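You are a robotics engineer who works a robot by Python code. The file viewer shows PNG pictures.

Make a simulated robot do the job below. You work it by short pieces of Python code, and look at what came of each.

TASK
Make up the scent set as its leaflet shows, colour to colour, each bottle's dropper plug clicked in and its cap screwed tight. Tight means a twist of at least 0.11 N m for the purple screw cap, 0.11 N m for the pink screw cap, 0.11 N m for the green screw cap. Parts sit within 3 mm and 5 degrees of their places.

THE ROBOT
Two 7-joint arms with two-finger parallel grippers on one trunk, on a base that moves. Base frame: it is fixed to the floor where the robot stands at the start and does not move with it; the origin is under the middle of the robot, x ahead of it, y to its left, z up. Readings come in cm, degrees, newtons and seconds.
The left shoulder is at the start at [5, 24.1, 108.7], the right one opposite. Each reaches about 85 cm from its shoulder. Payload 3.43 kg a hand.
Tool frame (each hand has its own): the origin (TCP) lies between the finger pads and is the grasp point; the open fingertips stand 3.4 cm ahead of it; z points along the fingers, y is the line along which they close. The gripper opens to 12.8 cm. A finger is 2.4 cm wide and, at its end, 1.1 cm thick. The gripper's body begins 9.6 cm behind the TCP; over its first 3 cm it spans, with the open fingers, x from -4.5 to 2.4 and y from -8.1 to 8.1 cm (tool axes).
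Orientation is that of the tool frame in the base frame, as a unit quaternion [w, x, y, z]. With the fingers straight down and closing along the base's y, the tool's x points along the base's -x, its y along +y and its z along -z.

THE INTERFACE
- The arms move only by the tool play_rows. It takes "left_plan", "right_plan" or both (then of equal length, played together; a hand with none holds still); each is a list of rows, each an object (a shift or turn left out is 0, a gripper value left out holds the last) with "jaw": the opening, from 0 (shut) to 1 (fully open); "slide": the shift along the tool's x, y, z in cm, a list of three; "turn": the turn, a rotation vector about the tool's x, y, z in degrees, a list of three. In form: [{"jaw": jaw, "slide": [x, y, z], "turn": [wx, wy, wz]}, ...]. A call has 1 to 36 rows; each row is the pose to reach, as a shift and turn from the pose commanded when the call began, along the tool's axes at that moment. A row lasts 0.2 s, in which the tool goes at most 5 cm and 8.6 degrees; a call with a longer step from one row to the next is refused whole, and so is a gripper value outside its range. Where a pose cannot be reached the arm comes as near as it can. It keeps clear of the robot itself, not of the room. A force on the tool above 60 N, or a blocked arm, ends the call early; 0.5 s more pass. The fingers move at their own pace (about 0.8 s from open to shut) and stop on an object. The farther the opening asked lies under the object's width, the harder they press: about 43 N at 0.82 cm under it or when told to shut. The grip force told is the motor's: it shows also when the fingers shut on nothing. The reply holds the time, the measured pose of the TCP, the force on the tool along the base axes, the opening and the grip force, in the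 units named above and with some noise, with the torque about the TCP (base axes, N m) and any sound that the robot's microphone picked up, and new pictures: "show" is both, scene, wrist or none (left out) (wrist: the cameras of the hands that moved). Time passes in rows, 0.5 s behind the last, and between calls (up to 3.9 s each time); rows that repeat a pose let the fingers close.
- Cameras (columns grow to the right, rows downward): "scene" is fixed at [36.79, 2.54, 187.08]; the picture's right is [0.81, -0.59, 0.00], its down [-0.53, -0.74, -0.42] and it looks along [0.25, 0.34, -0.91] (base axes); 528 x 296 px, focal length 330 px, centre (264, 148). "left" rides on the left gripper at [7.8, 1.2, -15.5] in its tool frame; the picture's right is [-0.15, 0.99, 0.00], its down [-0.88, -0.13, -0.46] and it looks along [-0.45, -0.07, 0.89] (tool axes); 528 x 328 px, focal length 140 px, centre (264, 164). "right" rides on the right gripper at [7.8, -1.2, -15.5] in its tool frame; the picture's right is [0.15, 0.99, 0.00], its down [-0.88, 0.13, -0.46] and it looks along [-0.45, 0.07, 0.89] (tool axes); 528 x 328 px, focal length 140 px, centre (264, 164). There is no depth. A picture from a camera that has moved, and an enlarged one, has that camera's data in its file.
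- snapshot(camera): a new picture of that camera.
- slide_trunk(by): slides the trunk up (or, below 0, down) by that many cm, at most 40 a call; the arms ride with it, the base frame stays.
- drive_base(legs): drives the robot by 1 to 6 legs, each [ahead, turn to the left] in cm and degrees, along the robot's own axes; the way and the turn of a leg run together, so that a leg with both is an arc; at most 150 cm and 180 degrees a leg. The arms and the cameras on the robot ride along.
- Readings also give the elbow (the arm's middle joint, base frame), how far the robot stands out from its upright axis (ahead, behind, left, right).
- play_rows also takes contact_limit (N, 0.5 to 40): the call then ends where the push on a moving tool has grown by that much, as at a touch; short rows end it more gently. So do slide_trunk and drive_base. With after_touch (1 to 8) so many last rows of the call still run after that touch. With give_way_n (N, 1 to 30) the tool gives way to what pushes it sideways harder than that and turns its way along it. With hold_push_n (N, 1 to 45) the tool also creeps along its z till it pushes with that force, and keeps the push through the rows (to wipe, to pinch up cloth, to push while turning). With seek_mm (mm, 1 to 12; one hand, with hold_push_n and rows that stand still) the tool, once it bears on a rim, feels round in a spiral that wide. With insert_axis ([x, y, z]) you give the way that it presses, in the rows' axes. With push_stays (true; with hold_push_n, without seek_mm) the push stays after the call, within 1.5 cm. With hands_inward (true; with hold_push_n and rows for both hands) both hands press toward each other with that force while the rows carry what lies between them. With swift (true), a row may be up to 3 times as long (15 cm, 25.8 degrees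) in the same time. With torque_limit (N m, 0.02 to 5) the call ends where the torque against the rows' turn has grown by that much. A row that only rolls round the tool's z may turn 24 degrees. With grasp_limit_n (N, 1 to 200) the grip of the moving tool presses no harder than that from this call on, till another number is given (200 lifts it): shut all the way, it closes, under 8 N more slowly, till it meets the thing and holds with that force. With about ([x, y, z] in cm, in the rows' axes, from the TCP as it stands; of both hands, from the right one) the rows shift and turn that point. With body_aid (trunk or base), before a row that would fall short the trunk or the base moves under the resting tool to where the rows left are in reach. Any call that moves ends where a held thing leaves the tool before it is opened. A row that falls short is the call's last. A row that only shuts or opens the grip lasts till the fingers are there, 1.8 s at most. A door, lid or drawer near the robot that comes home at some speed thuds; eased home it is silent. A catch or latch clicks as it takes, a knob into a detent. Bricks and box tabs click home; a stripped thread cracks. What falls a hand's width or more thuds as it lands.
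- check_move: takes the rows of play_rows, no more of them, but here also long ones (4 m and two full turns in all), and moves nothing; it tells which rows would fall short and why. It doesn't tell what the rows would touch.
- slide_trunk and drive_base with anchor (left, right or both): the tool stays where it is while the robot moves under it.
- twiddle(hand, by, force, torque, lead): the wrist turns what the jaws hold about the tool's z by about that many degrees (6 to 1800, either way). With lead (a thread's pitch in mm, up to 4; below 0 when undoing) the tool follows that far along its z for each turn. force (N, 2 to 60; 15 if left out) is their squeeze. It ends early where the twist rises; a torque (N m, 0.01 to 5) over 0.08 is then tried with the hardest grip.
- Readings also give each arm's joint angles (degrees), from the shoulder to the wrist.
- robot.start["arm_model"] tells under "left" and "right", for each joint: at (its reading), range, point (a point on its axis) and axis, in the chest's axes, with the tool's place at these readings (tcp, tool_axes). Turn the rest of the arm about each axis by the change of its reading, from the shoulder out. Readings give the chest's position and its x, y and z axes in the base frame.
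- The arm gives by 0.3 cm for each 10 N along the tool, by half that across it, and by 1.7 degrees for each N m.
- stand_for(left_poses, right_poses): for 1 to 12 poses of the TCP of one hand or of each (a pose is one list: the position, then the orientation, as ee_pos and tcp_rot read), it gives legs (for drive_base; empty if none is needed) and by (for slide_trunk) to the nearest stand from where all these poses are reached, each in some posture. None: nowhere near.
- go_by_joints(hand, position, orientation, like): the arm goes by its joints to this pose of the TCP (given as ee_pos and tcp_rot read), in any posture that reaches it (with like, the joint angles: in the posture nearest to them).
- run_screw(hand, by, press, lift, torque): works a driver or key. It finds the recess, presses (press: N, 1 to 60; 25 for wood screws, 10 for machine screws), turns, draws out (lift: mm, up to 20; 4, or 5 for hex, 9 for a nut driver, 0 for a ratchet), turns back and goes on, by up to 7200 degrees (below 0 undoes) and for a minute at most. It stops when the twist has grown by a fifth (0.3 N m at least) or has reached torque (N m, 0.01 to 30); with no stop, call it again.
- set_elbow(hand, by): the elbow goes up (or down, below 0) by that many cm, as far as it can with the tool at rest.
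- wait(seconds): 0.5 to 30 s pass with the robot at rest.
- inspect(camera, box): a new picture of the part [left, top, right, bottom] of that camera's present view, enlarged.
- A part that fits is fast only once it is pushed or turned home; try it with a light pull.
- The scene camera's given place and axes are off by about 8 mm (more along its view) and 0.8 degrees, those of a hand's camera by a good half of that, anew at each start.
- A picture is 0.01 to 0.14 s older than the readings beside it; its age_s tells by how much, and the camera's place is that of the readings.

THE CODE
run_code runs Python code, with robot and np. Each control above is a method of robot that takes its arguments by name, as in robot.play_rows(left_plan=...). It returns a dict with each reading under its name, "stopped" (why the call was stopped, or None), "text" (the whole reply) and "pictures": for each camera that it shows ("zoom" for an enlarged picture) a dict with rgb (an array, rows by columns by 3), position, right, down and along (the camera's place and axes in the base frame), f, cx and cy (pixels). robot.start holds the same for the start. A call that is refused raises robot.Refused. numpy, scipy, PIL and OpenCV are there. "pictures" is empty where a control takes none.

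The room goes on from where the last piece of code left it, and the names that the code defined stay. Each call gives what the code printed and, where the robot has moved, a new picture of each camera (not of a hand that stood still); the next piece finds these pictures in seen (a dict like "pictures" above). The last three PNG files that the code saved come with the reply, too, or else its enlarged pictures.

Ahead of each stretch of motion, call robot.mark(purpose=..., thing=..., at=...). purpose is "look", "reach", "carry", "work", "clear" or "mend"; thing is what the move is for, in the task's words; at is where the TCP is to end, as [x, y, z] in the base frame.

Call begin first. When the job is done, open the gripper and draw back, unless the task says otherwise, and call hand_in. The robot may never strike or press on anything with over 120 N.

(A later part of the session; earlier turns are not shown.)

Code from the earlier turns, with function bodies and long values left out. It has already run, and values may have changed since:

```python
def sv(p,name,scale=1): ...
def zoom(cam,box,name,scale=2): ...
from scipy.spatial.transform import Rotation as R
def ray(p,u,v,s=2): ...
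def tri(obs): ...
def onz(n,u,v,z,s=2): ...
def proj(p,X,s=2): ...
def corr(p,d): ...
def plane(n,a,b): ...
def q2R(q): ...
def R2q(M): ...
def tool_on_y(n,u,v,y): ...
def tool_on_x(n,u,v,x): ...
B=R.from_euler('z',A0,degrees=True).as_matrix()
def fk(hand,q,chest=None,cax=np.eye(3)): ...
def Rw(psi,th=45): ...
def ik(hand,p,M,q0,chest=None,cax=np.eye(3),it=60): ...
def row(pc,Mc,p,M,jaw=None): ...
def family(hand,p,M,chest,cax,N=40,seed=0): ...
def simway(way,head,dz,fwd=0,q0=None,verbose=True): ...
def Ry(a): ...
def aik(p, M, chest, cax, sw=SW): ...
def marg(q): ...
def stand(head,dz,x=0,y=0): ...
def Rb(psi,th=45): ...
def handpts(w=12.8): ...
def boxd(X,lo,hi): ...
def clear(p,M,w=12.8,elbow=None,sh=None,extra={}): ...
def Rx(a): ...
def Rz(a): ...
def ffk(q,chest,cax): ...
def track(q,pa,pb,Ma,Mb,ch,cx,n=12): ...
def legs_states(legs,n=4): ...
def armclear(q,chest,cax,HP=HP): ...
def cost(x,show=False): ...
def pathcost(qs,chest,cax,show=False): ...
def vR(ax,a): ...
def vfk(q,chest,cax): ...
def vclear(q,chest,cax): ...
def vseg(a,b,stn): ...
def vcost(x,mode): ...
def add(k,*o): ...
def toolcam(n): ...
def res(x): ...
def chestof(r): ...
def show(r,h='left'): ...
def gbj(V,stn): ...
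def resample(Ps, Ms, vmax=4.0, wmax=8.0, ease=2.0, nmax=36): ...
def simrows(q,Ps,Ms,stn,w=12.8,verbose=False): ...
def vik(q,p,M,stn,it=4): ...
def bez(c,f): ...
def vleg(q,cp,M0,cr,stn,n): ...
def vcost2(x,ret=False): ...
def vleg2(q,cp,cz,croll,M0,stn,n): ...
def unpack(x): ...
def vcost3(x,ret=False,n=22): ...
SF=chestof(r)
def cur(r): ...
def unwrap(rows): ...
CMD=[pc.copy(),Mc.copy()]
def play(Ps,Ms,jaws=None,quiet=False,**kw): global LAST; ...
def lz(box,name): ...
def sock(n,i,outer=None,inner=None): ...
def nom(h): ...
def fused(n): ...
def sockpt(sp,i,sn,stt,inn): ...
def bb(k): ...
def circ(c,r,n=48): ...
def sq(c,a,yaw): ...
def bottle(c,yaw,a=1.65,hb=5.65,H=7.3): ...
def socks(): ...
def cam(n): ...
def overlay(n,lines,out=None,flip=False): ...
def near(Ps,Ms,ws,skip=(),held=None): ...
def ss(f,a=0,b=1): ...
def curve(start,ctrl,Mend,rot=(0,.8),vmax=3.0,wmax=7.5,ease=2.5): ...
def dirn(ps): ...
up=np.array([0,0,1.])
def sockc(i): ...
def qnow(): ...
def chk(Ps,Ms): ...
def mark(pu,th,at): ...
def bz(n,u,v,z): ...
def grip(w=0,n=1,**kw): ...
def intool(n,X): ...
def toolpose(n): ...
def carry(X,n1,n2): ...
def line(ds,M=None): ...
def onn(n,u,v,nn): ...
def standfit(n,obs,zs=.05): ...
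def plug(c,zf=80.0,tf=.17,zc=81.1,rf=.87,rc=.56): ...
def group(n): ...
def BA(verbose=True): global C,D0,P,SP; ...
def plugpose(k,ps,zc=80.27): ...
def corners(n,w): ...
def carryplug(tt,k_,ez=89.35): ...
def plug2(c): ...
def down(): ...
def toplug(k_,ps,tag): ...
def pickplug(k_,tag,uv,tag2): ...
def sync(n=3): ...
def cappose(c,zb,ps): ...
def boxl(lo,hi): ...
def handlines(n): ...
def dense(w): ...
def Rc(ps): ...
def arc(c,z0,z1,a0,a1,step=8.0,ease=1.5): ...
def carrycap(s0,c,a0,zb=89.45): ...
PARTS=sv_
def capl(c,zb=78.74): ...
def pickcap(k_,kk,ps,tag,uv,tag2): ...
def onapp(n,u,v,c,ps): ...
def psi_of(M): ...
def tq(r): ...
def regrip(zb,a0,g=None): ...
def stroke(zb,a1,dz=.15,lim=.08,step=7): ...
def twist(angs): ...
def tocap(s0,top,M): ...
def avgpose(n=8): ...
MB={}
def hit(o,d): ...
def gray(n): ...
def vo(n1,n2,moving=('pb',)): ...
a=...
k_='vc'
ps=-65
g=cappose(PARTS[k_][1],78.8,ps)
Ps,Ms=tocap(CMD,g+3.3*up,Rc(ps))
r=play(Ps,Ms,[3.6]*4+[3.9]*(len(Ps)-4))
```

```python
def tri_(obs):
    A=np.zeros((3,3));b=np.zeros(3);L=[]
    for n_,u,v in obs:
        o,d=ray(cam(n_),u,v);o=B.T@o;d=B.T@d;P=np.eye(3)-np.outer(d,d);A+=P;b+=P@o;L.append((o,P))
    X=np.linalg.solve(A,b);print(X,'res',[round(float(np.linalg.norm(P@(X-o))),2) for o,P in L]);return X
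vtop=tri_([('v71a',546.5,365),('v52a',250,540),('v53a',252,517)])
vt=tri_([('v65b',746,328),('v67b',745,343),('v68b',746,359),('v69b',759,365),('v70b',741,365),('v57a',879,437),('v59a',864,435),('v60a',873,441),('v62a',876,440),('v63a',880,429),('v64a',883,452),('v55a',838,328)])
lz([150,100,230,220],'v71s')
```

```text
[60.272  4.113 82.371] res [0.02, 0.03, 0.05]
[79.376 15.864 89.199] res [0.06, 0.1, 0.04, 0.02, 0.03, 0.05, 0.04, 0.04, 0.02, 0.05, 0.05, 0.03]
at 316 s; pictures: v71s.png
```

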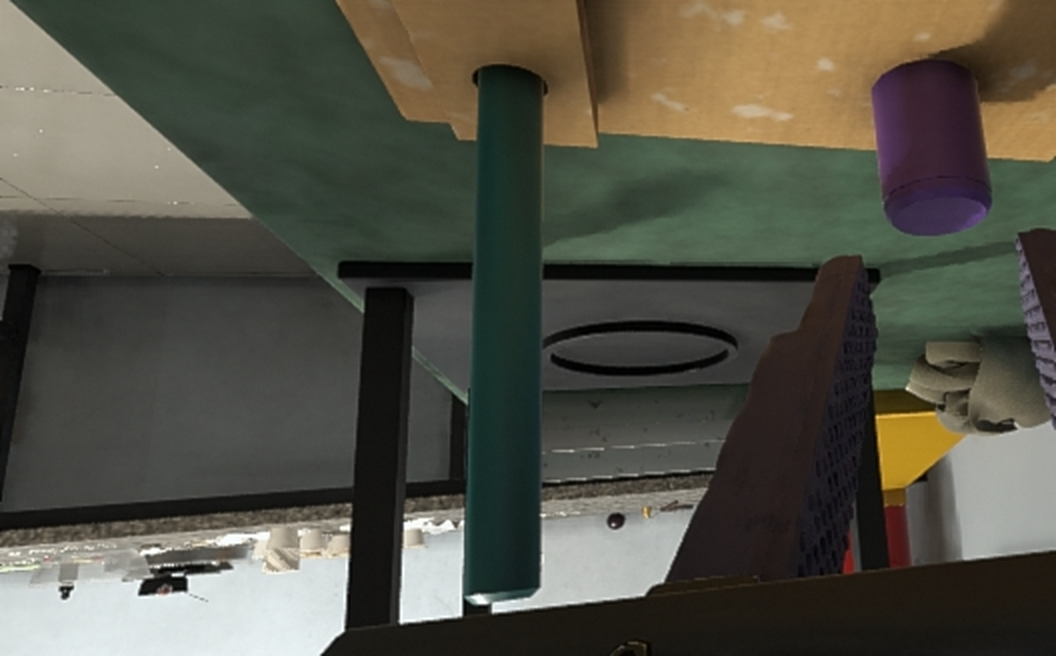

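```python
t_,M_=toolpose('v71a');CMD[0]=(CMD[0]+t_)/2
dd=cappose(vtop,vtop[2]-3.5,-65)-B.T@t_;print(dd)
Ps,Ms=line([dd*[1,1,f] for f in(.15,.4,.65,.87,1)],Rc(-65))
r=play(Ps,Ms,contact_limit=4)
if not r['stopped']:
    lz([213,115,313,195],'v72p')
    r=grip(0,grasp_limit_n=14);lz([235,112,295,172],'v72a');sync(2)
    for n_ in('v72p','v72a'):t_,M_=toolpose(n_);print(B.T@t_,psi_of(M_),np.degrees(B.T@R.from_matrix(M_@Rc(psi_of(M_)).T).as_rotvec()))
    for a0 in(50,55,60):
        Ps,Ms,e=carrycap(CMD,vt,a0,89.55);near(Ps,Ms,2.7,skip=('vc',));q_=simrows(qnow(),Ps,Ms,SF,2.7)
    AX=np.array([79.42,15.88,0]);a=55;Ps,Ms,e=carrycap(CMD,vt,a,89.55);q_=simrows(qnow(),Ps,Ms,SF,2.7)
    for i in range(7):
        for a1,w_ in((-46,2.7),(60,3.6)):
            P2,M2=arc(AX,86.6,86.6,a,a1);q_=simrows(q_,P2,M2,SF,w_);a=a1
            if i==0:near(P2,M2,w_,skip=('vc',))
```

```text
[ 0.122  0.103 -3.187]
stopped: None | clock 318.1
 pos [59.936  5.12  82.68 ] psi -65.0 tilt 50.0 F [ 0.279  0.228 -0.3  ] T [-0.019  0.006 -0.01 ] w 3.92 g 0.0
 q [-7.6, 47.2, 1.9, 95.2, 89.5, -57.0, -61.7] elbow [ 23.  29. 100.] chest z 121.69
 extra {"left joints allow a turn about the tool's z of": [110.0, -230.0]}
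 meas-cmd [0.061 0.08  0.047] [0.029 0.027 0.004]
stopped: None | clock 319.6
 pos [59.926  5.123 82.67 ] psi -65.0 tilt 50.0 F [-0.574  0.175  0.1  ] T [-0.022 -0.004  0.03 ] w 2.69 g 11.5
 q [-7.6, 47.2, 1.9, 95.2, 89.4, -57.0, -61.7] elbow [ 23.  29. 101.] chest z 121.69
 extra {'left_mean force': [-0.04, 0.18, 0.02], 'right_mean force': [0.03, 0.09, 0.07], "left joints allow a turn about the tool's z of": [110.0, -230.0]}
 meas-cmd [0.059 0.094 0.03 ] [0.077 0.012 0.002]
[59.851  5.061 82.707] -64.97235498998545 [ 0.025 -0.027 -0.029]
[59.849  5.068 82.695] -64.95344227832166 [ 0.058 -0.039 -0.05 ]
near: [('p1', 1.24), ('shelf', 1.39), ('board', 1.58), ('wallB', 2.57), ('vb', 2.7), ('stick', 2.72), ('pc', 3.1)]
sim: rows 18 worst (1.2, 'shelf') joint margin 24 err 0.0 end q [ 38.  16.  -8.  75. -27. -88.  60.] elbow [40. 10. 99.]
near: [('p1', 1.24), ('shelf', 1.39), ('board', 1.56), ('wallB', 2.61), ('vb', 2.71), ('stick', 2.71), ('pc', 3.19)]
sim: rows 19 worst (1.2, 'shelf') joint margin 22 err 0.0 end q [ 41.  14.  -8.  70. -30. -90.  64.] elbow [ 41.   8. 100.]
near: [('p1', 1.24), ('shelf', 1.39), ('board', 1.59), ('wallB', 2.67), ('vb', 2.7), ('stick', 2.73), ('pc', 3.28)]
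sim: rows 19 worst (1.2, 'shelf') joint margin 20 err 0.0 end q [ 44.  12.  -8.  64. -33. -91.  68.] elbow [ 42.   7. 101.]
sim: rows 19 worst (1.2, 'shelf') joint margin 22 err 0.0 end q [ 41.  14.  -8.  70. -30. -90.  64.] elbow [ 41.   8. 100.]
sim: rows 14 worst (1.2, 'bracket') joint margin 30 err 0.0 end q [ 32.  48.  -7.  57.  85. -64. -60.] elbow [ 36.  26. 105.]
near: [('vb', 0.37), ('p1', 0.68), ('pc', 0.87), ('p2', 1.78), ('bracket', 2.3), ('pb', 2.4), ('wallB', 2.52)]
sim: rows 15 worst (1.6, 'wallB') joint margin 25 err 0.0 end q [ 44.  15. -14.  61. -28. -90.  74.] elbow [ 42.   8. 101.]
near: [('pc', 0.6), ('vb', 0.8), ('p1', 1.13), ('p2', 1.49), ('pb', 2.06), ('wallB', 2.19), ('bracket', 3.35)]
sim: rows 15 worst (1.2, 'bracket') joint margin 27 err 0.0 end q [ 33.  51. -12.  57.  90. -62. -59.] elbow [ 36.  26. 106.]
sim: rows 15 worst (1.6, 'wallB') joint margin 24 err 0.0 end q [ 45.  18. -20.  61. -22. -91.  77.] elbow [ 42.  10. 102.]
sim: rows 15 worst (1.2, 'bracket') joint margin 25 err 0.0 end q [ 34.  53. -19.  57.  95. -59. -60.] elbow [ 36.  27. 107.]
sim: rows 15 worst (1.6, 'wallB') joint margin 23 err 0.0 end q [ 46.  21. -26.  61. -16. -92.  80.] elbow [ 42.  11. 103.]
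sim: rows 15 worst (1.2, 'bracket') joint margin 24 err 0.0 end q [ 36.  56. -25.  57. 101. -56. -60.] elbow [ 36.  28. 108.]
sim: rows 15 worst (1.3, 'handle') joint margin 22 err 0.0 end q [ 48.  24. -32.  61. -11. -93.  84.] elbow [ 43.  12. 104.]
sim: rows 15 worst (1.2, 'handle') joint margin 23 err 0.0 end q [ 38.  58. -31.  57. 105. -53. -61.] elbow [ 36.  28. 109.]
sim: rows 15 worst (1.0, 'handle') joint margin 22 err 0.0 end q [ 50.  27. -39.  61.  -5. -93.  87.] elbow [ 43.  13. 105.]
sim: rows 15 worst (1.0, 'handle') joint margin 23 err 0.0 end q [ 40.  60. -38.  57. 110. -51. -62.] elbow [ 36.  29. 110.]
sim: rows 15 worst (1.1, 'handle') joint margin 22 err 0.0 end q [ 52.  29. -45.  61.   0. -93.  90.] elbow [ 44.  14. 106.]
sim: rows 15 worst (1.1, 'handle') joint margin 23 err 0.0 end q [ 43.  61. -45.  57. 115. -49. -63.] elbow [ 37.  29. 111.]
sim: rows 15 worst (1.5, 'handle') joint margin 22 err 0.0 end q [ 55.  31. -51.  61.   5. -93.  93.] elbow [ 44.  15. 107.]
at 320 s; pictures: scene, left, v72p.png, v72a.png
```

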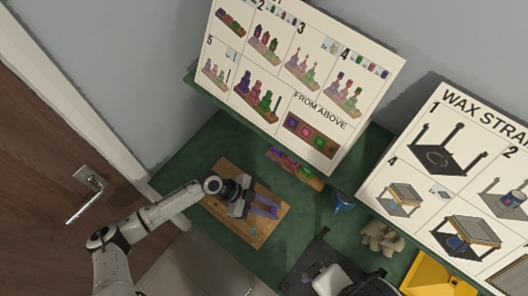

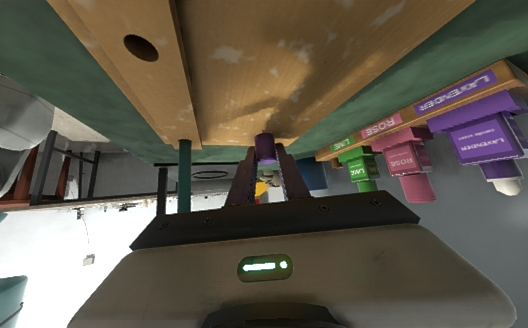

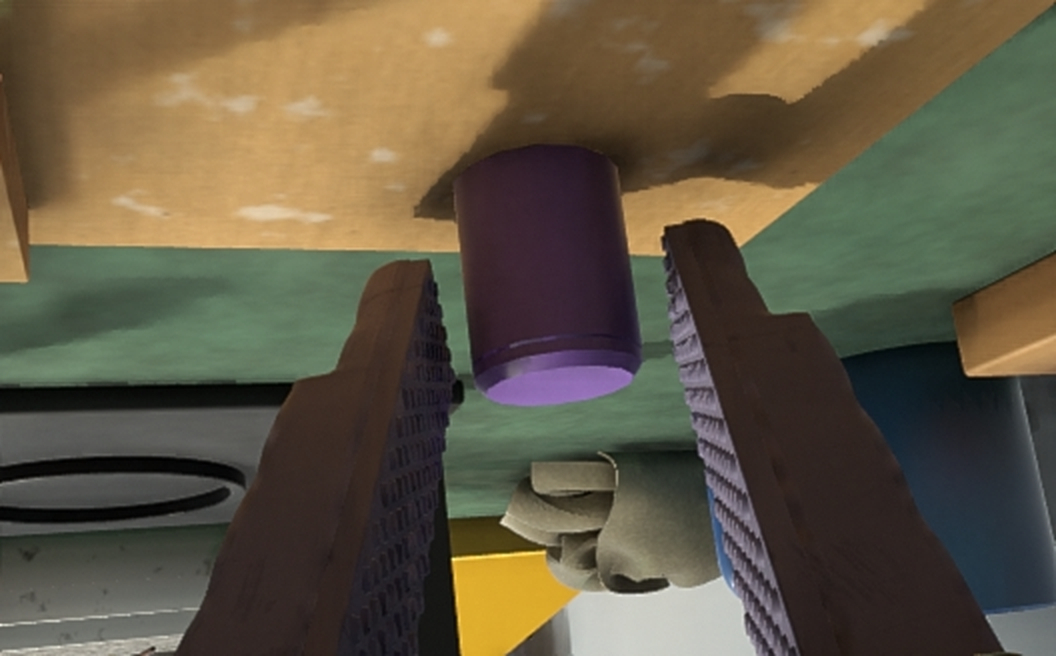

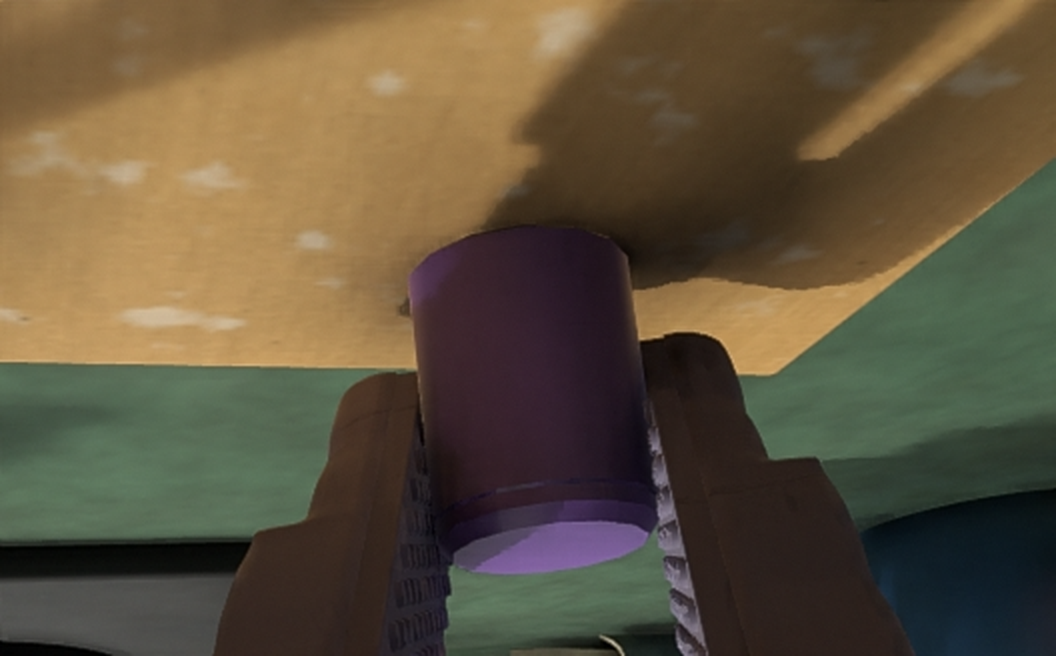

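```python
lat=lambda a:dirn(a+90)
tgt=np.array([vt[0],vt[1],0])-.08*dirn(50)-.063*lat(50)
Ps,Ms,e=carrycap(CMD,tgt,50,89.7);print(e);chk(Ps,Ms)
mark('carry','purple screw cap',cappose(tgt,86.6,50));r=play(Ps,Ms);sync(1);lz([208,85,318,185],'v73b');lz([235,112,295,172],'v73a')
t_,M_=toolpose('v73a');print(B.T@t_,psi_of(M_),np.degrees(B.T@R.from_matrix(M_@Rc(psi_of(M_)).T).as_rotvec()))
overlay('v73a',plug2(vt-1.6*up),flip=False)
```

```text
[78.73  14.996 93.5  ]
check: every row is in reach
stopped: None | clock 323.7
 pos [78.79  15.041 93.52 ] psi 49.7 tilt 49.7 F [ 0.074 -0.441  0.5  ] T [0.012 0.007 0.01 ] w 2.69 g 11.8
 q [38.4, 14.6, -6.0, 74.4, -28.0, -87.5, 58.6] elbow [40.  9. 99.] chest z 121.69
 extra {"left joints allow a turn about the tool's z of": [270.0, -130.0]}
 meas-cmd [ 0.101  0.024 -0.016] [-0.376  0.039 -0.102]
[78.82  14.964 93.505] 49.66628344222313 [-0.377  0.018  0.194]
at 324 s; pictures: scene, left, v73b.png, v73a.png, v73a_o.png
```

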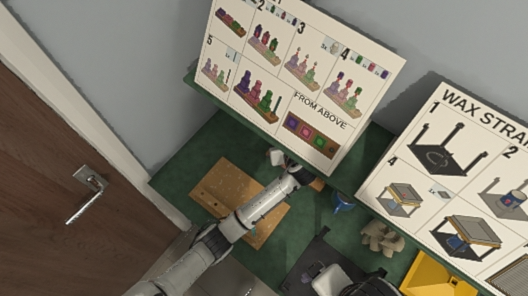

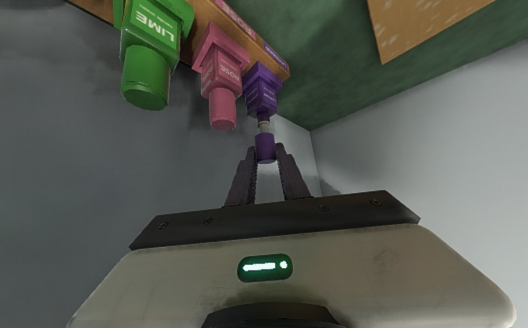

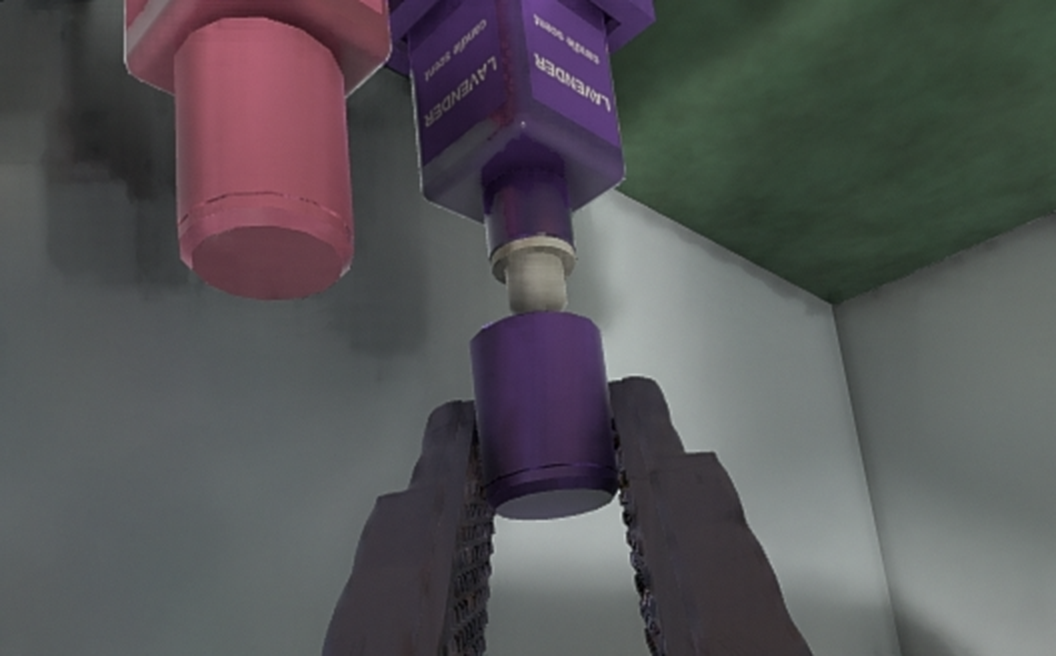

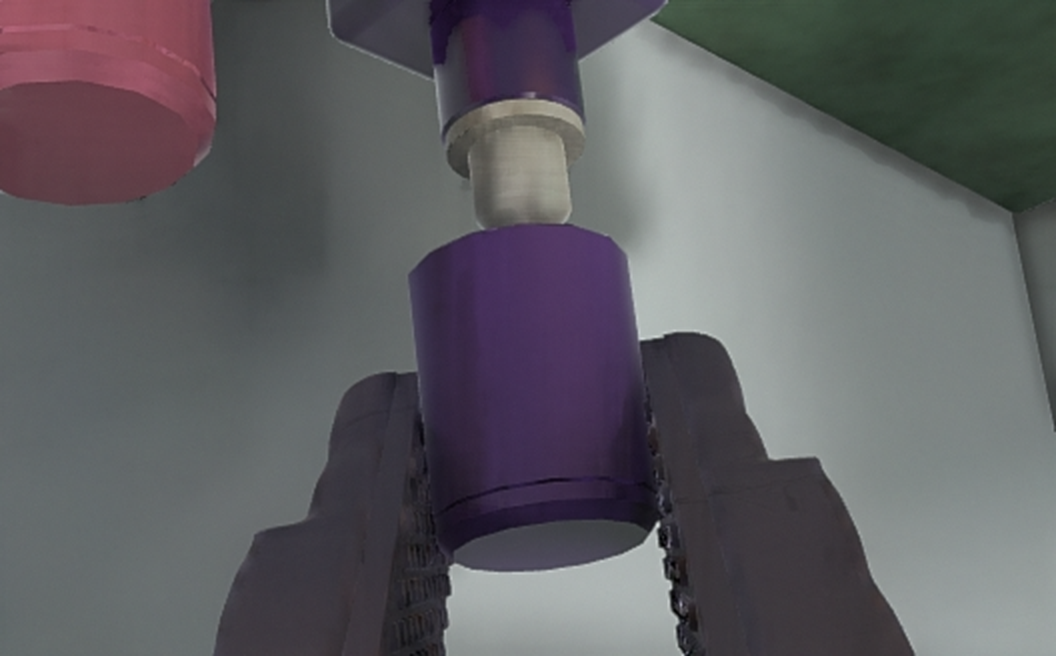

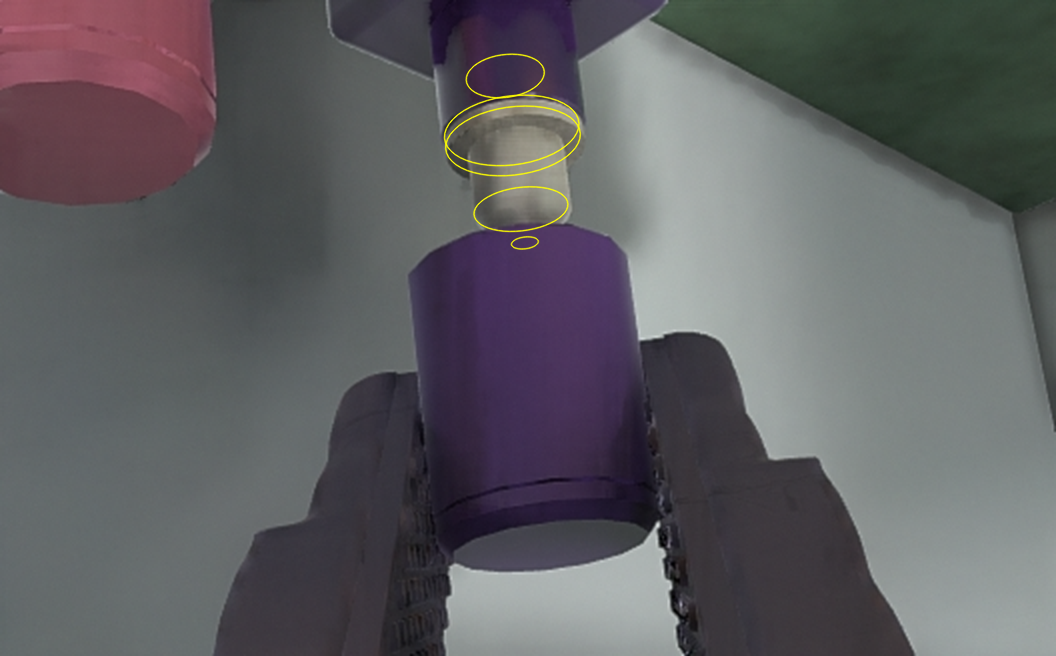

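```python
CMD[0]=(CMD[0]+t_)/2
Ps,Ms=line([[-.07,.035,-.45],[-.11,.055,-1.05],[-.11,.055,-1.45],[-.11,.055,-1.6]]);r=play(Ps,Ms,contact_limit=4)
lz([208,85,318,185],'v74b');lz([235,112,295,172],'v74a')
t_,M_=toolpose('v74a');print(B.T@t_,psi_of(M_),np.degrees(B.T@R.from_matrix(M_@Rc(psi_of(M_)).T).as_rotvec()))
```

```text
stopped: None | clock 324.8
 pos [78.575 15.055 91.91 ] psi 49.6 tilt 49.7 F [-0.228  0.279 -0.8  ] T [-0.012 -0.038  0.05 ] w 2.69 g 11.8
 q [37.0, 14.4, -5.9, 73.6, -28.3, -85.6, 59.9] elbow [39.  9. 99.] chest z 121.69
 extra {"left joints allow a turn about the tool's z of": [270.0, -130.0]}
 meas-cmd [-0.059  0.001  0.006] [ 0.01  -0.06  -0.109]
[78.646 15.039 91.923] 49.56678093966976 [-0.361 -0.028  0.216]
at 325 s; pictures: scene, left, v74b.png, v74a.png
```

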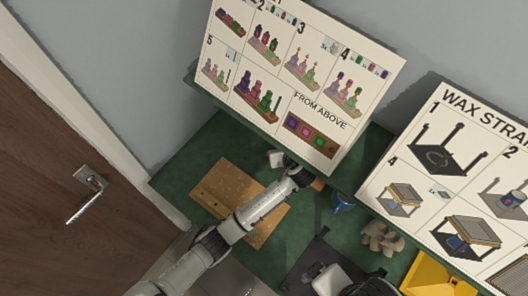

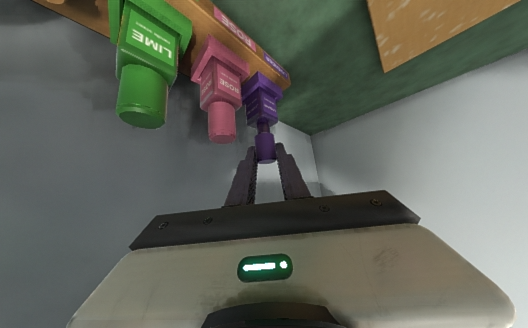

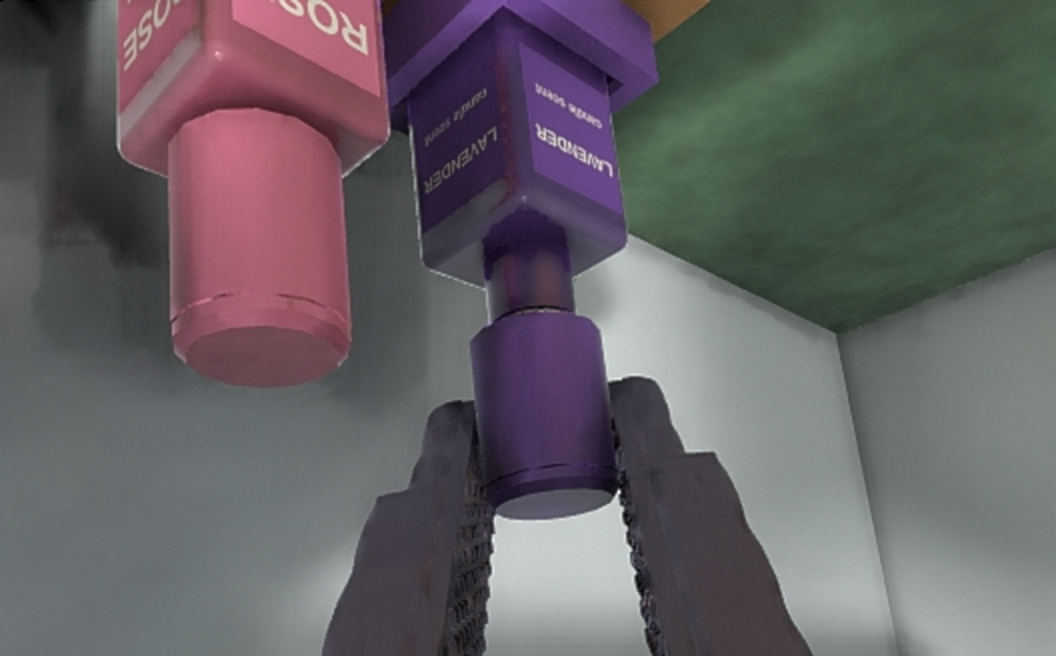

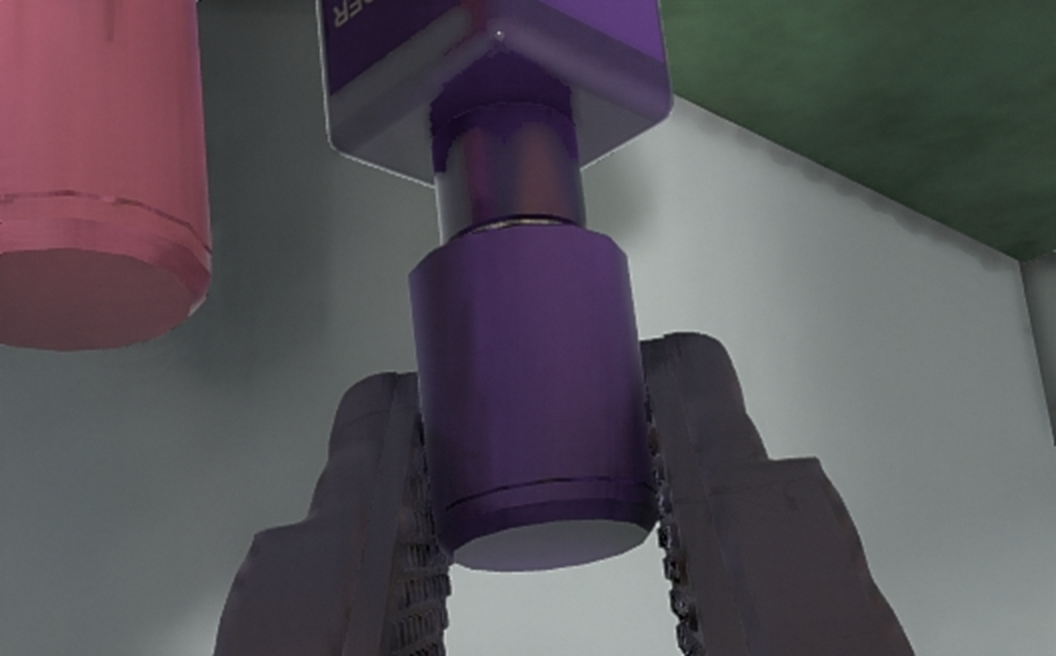

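```python
from PIL import Image
def crop(n,box,s):return Image.open(n+'.png').convert('RGB').crop(box).resize(((box[2]-box[0])*s,(box[3]-box[1])*s),Image.BICUBIC)
def edge(n,v,u0,u1,half=3):
    im=np.array(Image.open(n+'.png').convert('RGB')).astype(float)[v-half:v+half+1,u0:u1].mean(0)
    g_=np.linalg.norm(np.diff(im,axis=0),axis=1);return g_,im
W=Image.new('RGB',(1200,1200))
for i,n_ in enumerate(('v63a','v74a')):
    a=np.array(crop(n_,(300,60,700,260),3)).astype(float);W.paste(Image.fromarray((255*(a/255)**.7).astype(np.uint8)),(0,600*i))
W.save('cmp1.png')
W=Image.new('RGB',(1080,1080))
for i,n_ in enumerate(('v63b','v74b')):
    a=np.array(crop(n_,(340,0,700,180),3)).astype(float);W.paste(Image.fromarray((255*(a/255)**.6).astype(np.uint8)),(0,540*i))
W.save('cmp2.png')
for n_ in('v54a','v62a','v63a','v64a','v66b'):print(n_,B.T@toolpose(n_)[0])
```

```text
v54a [78.603  8.971 93.335]
v62a [78.694  8.886 91.597]
v63a [78.847  8.854 91.744]
v64a [78.788  8.804 91.409]
v66b [78.756  8.749 90.309]
at 325 s; pictures: cmp1.png, cmp2.png
```

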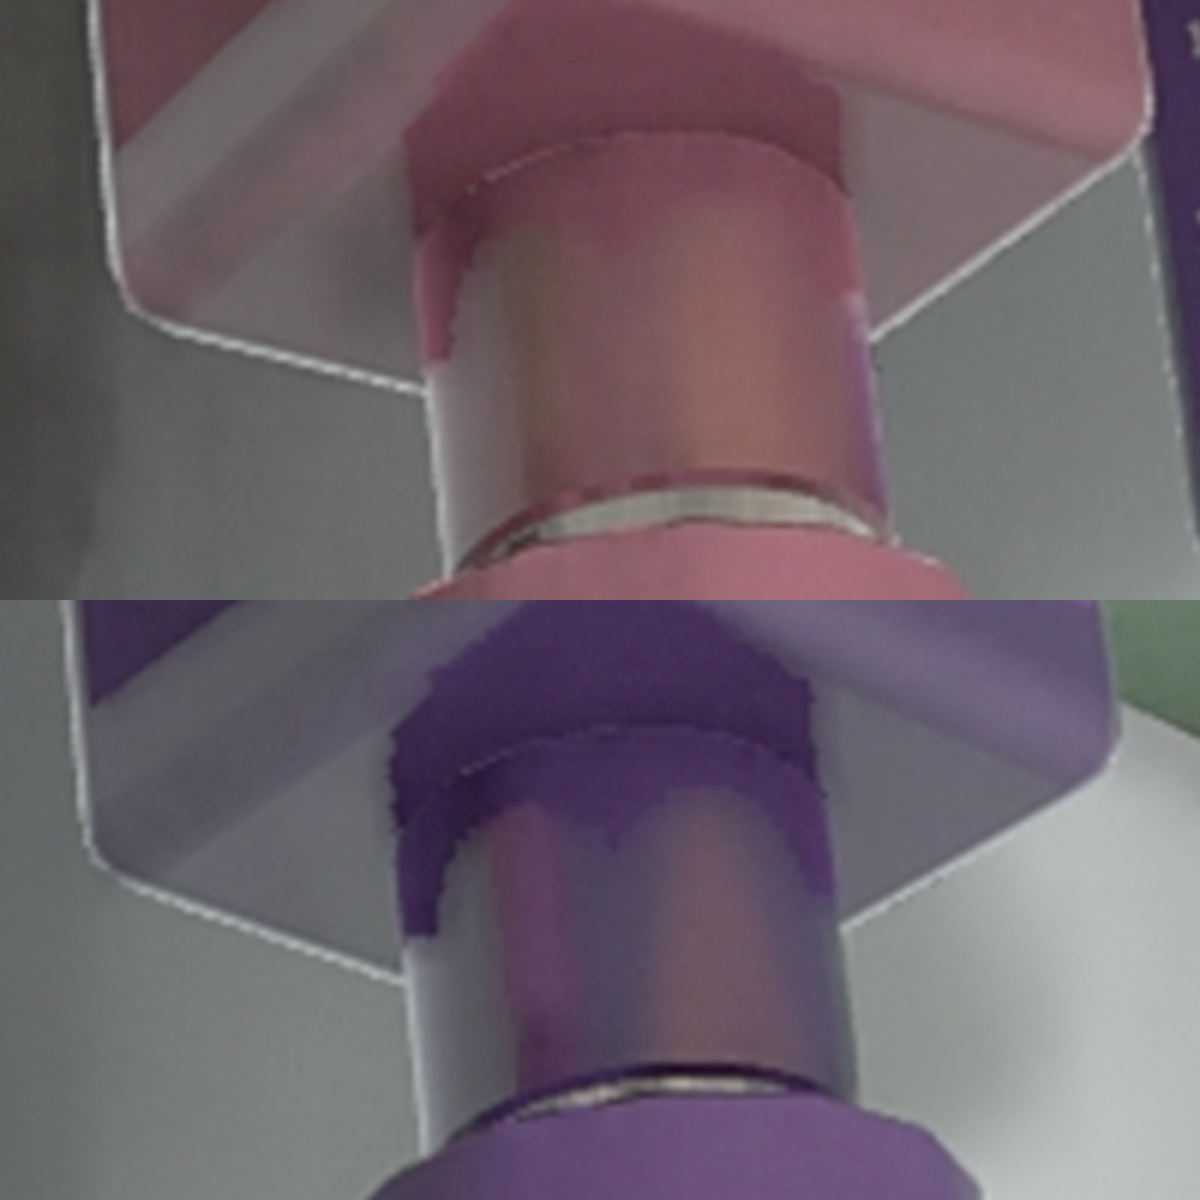

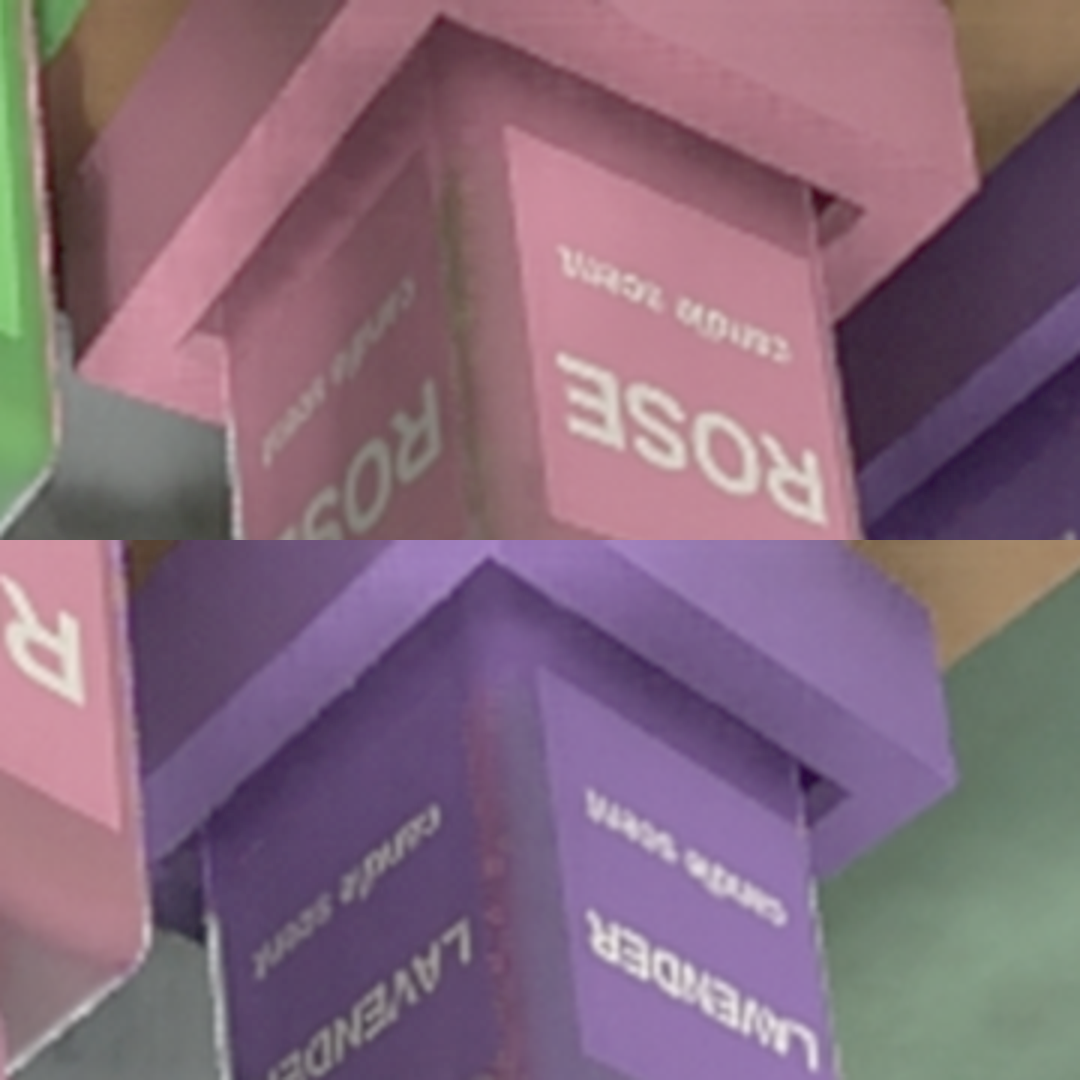

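```python
d=.2*dirn(50)-.02*lat(50)
Ps,Ms=line([d+[0,0,z] for z in(0.02,-.03,-.18,-.4,-.65,-.95,-1.2,-1.4)]);r=play(Ps,Ms,contact_limit=3.5)
lz([208,85,318,185],'v75b');lz([235,112,295,172],'v75a')
MB['pc']=([79.48-1.2,9.5-1.2,85],[79.48+1.2,9.5+1.2,89.6]);x=vo('v74b','v75b',moving=('vb','vn'))
```

```text
stopped: None | clock 326.8
 pos [78.694 15.238 90.58 ] psi 49.5 tilt 49.7 F [-0.449  0.242  3.   ] T [ 0.039  0.093 -0.01 ] w 2.69 g 12.1
 q [36.4, 14.3, -5.9, 72.0, -28.6, -83.8, 61.1] elbow [39.  9. 99.] chest z 121.7
 extra {"left joints allow a turn about the tool's z of": [270.0, -130.0]}
 meas-cmd [-0.111  0.024  0.125] [ 0.003 -0.091 -0.113]
v74b v75b {np.str_('vs'): 13, np.str_('pb'): 14, np.str_('vb'): 50, np.str_('vn'): 8, np.str_('pc'): 22}
 cap-bottom shift [-0.325 -0.205  0.415] rot [ 1.01 -0.65 -0.14] sd [0.026 0.015 0.023 0.095 0.141 0.124] medres 12.21
   vs [0.24 8.28]
   pb [0.1  2.61]
   vb [-1.86 -8.32]
   vn [ 9.86 13.8 ]
   pc [ 4.98 -5.94]
at 327 s; pictures: scene, left, v75b.png, v75a.png
```

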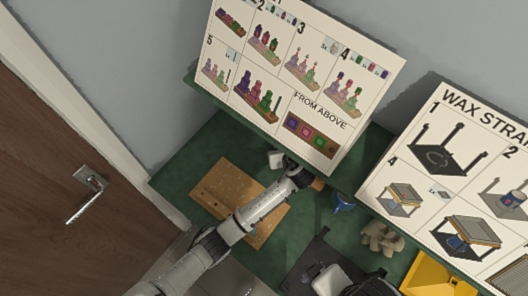

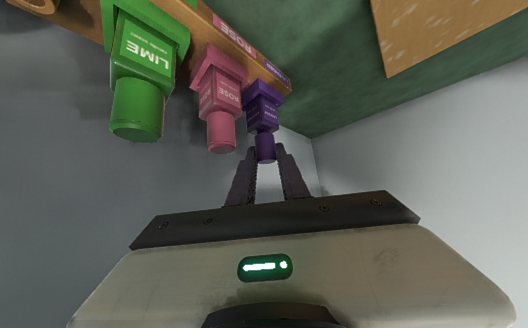

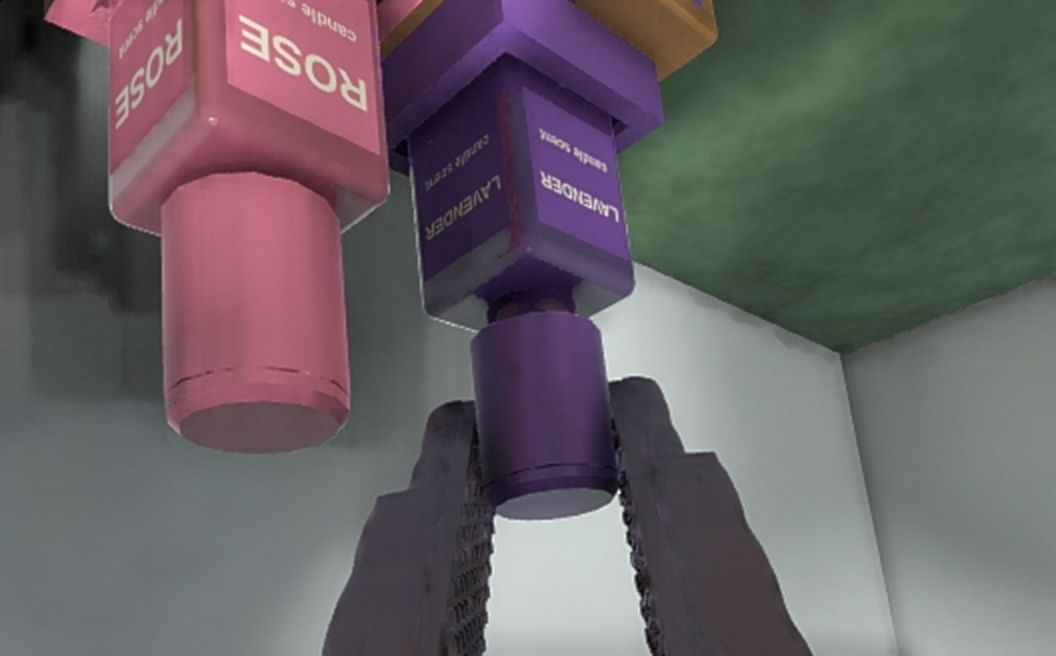

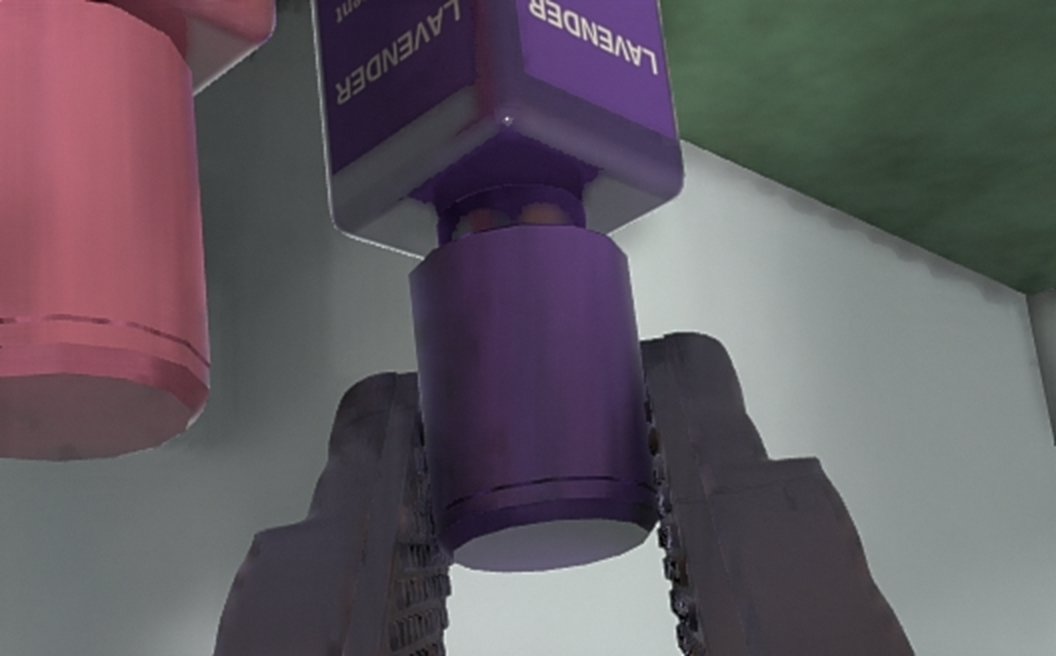

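```python
t_,M_=toolpose('v75a');print(B.T@t_,B.T@CMD[0])
CMD[0]=CMD[0]+B@np.array([-.06,0,0]);AX=np.array([79.42,15.95,0])
mark('work','purple screw cap',cappose(AX,86.1,0))
r=stroke(86.63,-46,dz=.12);tot=95.5
for zb in(86.62,86.53):
    if r['stopped']:break
    r=regrip(zb,60)
    if r['stopped'] or not 2.5<r['left_grip_width']<2.9:break
    r=stroke(zb,-46,dz=.13)
    if not r['stopped']:tot+=106
lz([208,85,318,185],'v76b');print(tot)
```

```text
[78.734 15.202 90.635] [78.859 15.187 90.494]
stopped: None | clock 330.3
 pos [78.66  16.566 90.54 ] psi -45.8 tilt 50.4 F [-0.439 -1.434  4.1  ] T [-0.171  0.021  0.02 ] w 2.69 g 11.5
 q [31.6, 46.6, -3.9, 57.0, 82.8, -65.1, -60.0] elbow [ 36.  25. 105.] chest z 121.71
 extra {"left joints allow a turn about the tool's z of": [110.0, -230.0]}
 meas-cmd [-0.053 -0.078  0.243] [-0.123 -0.462  0.125]
axis torque 0.033
regrip None w 2.72 g 11.6 F [ 0.436 -0.97  -0.2  ] T -0.001 pos [78.818 15.058 90.351] None
stopped: None | clock 339.6
 pos [78.635 16.584 90.4  ] psi -45.8 tilt 50.1 F [ 1.589 -0.277  4.4  ] T [-0.06  -0.024  0.02 ] w 2.71 g 11.2
 q [32.0, 47.4, -6.0, 56.3, 84.6, -64.4, -60.3] elbow [ 36.  25. 105.] chest z 121.78
 extra {"left joints allow a turn about the tool's z of": [110.0, -230.0]}
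 meas-cmd [-0.062 -0.071  0.091] [-0.059 -0.106  0.075]
axis torque 0.011
regrip None w 2.68 g 12.4 F [-0.345 -0.104 -0.4  ] T 0.018 pos [78.865 15.03  90.287] None
stopped: None | clock 348.5
 pos [78.611 16.78  90.21 ] psi -46.2 tilt 50.2 F [1.955 0.239 3.2  ] T [ 0.052 -0.068  0.06 ] w 2.68 g 12.3
 q [32.2, 48.4, -8.0, 56.0, 86.7, -63.4, -61.0] elbow [ 37.  25. 105.] chest z 121.77
 extra {"left joints allow a turn about the tool's z of": [110.0, -230.0]}
 meas-cmd [-0.077  0.077  0.051] [-0.003 -0.326 -0.304]
axis torque 0.044
307.5
at 349 s; pictures: scene, left, v76b.png
```

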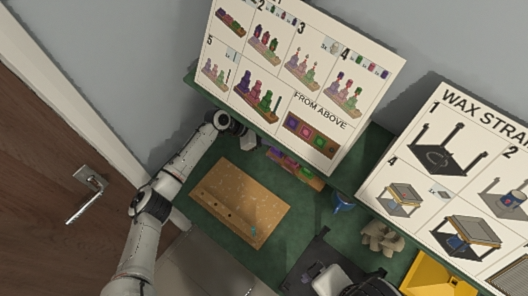

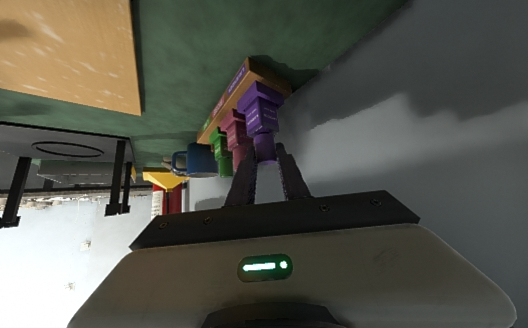

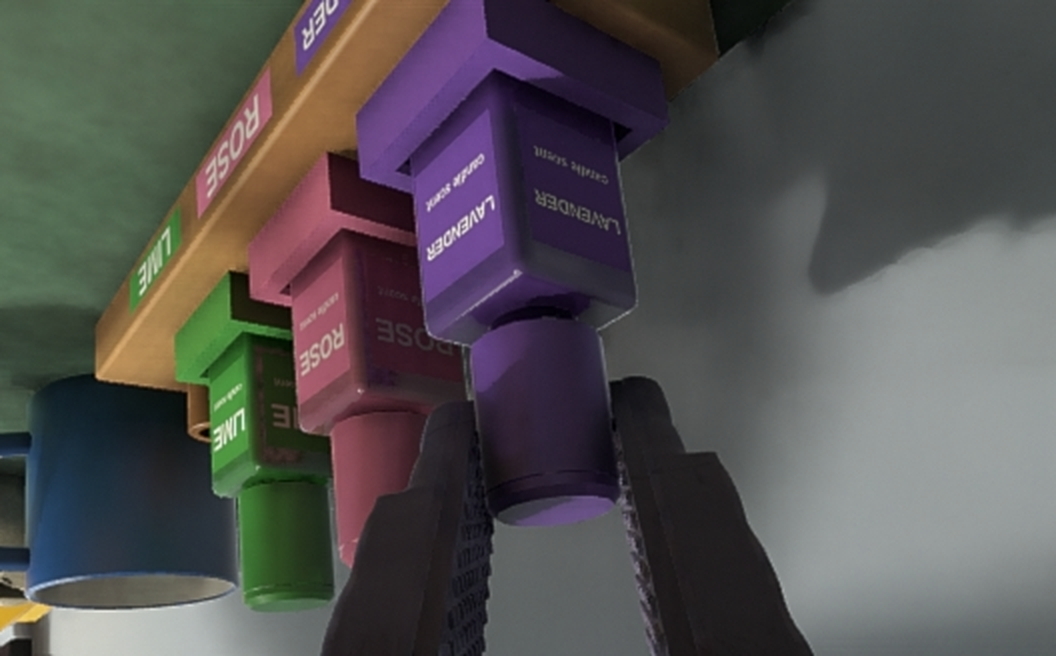

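```python
AX=np.array([79.45,15.93,0])
for zb in(86.44,86.35,86.26):
    r=regrip(zb,60)
    if r['stopped'] or not 2.5<r['left_grip_width']<2.9:break
    r=stroke(zb,-46,dz=.12)
    if r['stopped']:break
    tot+=106
else:
    zb=86.17;r=regrip(zb,60)
    angs=[56,49,42,35,28,21,14,7,0,-6,-11,-15]+list(np.arange(-18,-46.1,-2.8))
    r=play([B@cappose(AX,zb-.11*(60-a)/90,a) for a in angs],[Rc(a) for a in angs],torque_limit=.12);print(tq(r))
lz([208,85,318,185],'v77b');print(tot,r.get('heard'))
```

```text
regrip None w 2.66 g 10.9 F [-0.903 -0.56   2.2  ] T -0.055 pos [78.934 15.018 90.227] None
stopped: None | clock 357.5
 pos [78.737 16.783 90.18 ] psi -46.1 tilt 50.0 F [-0.236  0.595  2.6  ] T [-0.015  0.088  0.03 ] w 2.66 g 11.1
 q [32.6, 49.4, -10.3, 56.1, 88.5, -62.4, -60.6] elbow [ 36.  26. 106.] chest z 121.65
 extra {"left joints allow a turn about the tool's z of": [110.0, -230.0]}
 meas-cmd [-0.087  0.026  0.085] [ 0.069 -0.222 -0.26 ]
axis torque 0.028
regrip None w 2.72 g 11.4 F [ 0.178 -0.786  0.8  ] T 0.015 pos [78.768 14.981 90.005] None
stopped: None | clock 366.1
 pos [78.661 16.806 90.06 ] psi -45.9 tilt 50.1 F [-0.393  1.793  2.1  ] T [0.046 0.049 0.06 ] w 2.72 g 11.9
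 q [32.7, 50.6, -12.9, 56.1, 90.7, -60.9, -60.2] elbow [ 36.  27. 106.] chest z 121.68
 extra {"left joints allow a turn about the tool's z of": [110.0, -230.0]}
 meas-cmd [-0.158  0.109  0.006] [-0.078  0.002  0.136]
axis torque 0.05
regrip None w 2.67 g 12.4 F [-0.3  -0.64  0.4 ] T -0.029 pos [78.993 15.134 90.06 ] None
stopped: None | clock 375.0
 pos [78.736 16.71  90.01 ] psi -45.7 tilt 50.4 F [0.999 0.531 2.3  ] T [ 0.067 -0.02   0.   ] w 2.67 g 11.9
 q [33.1, 51.9, -15.7, 56.1, 93.6, -59.3, -60.7] elbow [ 36.  27. 106.] chest z 121.57
 extra {"left joints allow a turn about the tool's z of": [110.0, -230.0]}
 meas-cmd [-0.036  0.123  0.066] [-0.197 -0.386  0.14 ]
axis torque -0.011
regrip None w 2.7 g 10.9 F [ 0.029  0.096 -0.2  ] T -0.01 pos [78.812 15.043 89.887] None
stopped: stopped in row 17 (left hand): the torque grew by the amount asked; the commanded pose is now the measured one | clock 384.2
 pos [78.518 16.442 89.86 ] psi -26.8 tilt 49.9 F [0.242 0.449 1.4  ] T [-0.027 -0.054  0.03 ] w 2.67 g 12.8
 q [23.2, 58.5, -21.0, 75.9, 77.1, -40.2, -21.7] elbow [ 33.  30. 107.] chest z 121.69
 extra {"left joints allow a turn about the tool's z of": [150.0, -300.0], 'stopped in row 17 (left hand)': 'the torque grew by the amount asked; the commanded pose is now the measured one'}
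 meas-cmd [0. 0. 0.] [0. 0. 0.]
0.025
625.5 None
at 384 s; pictures: scene, left, v77b.png
```

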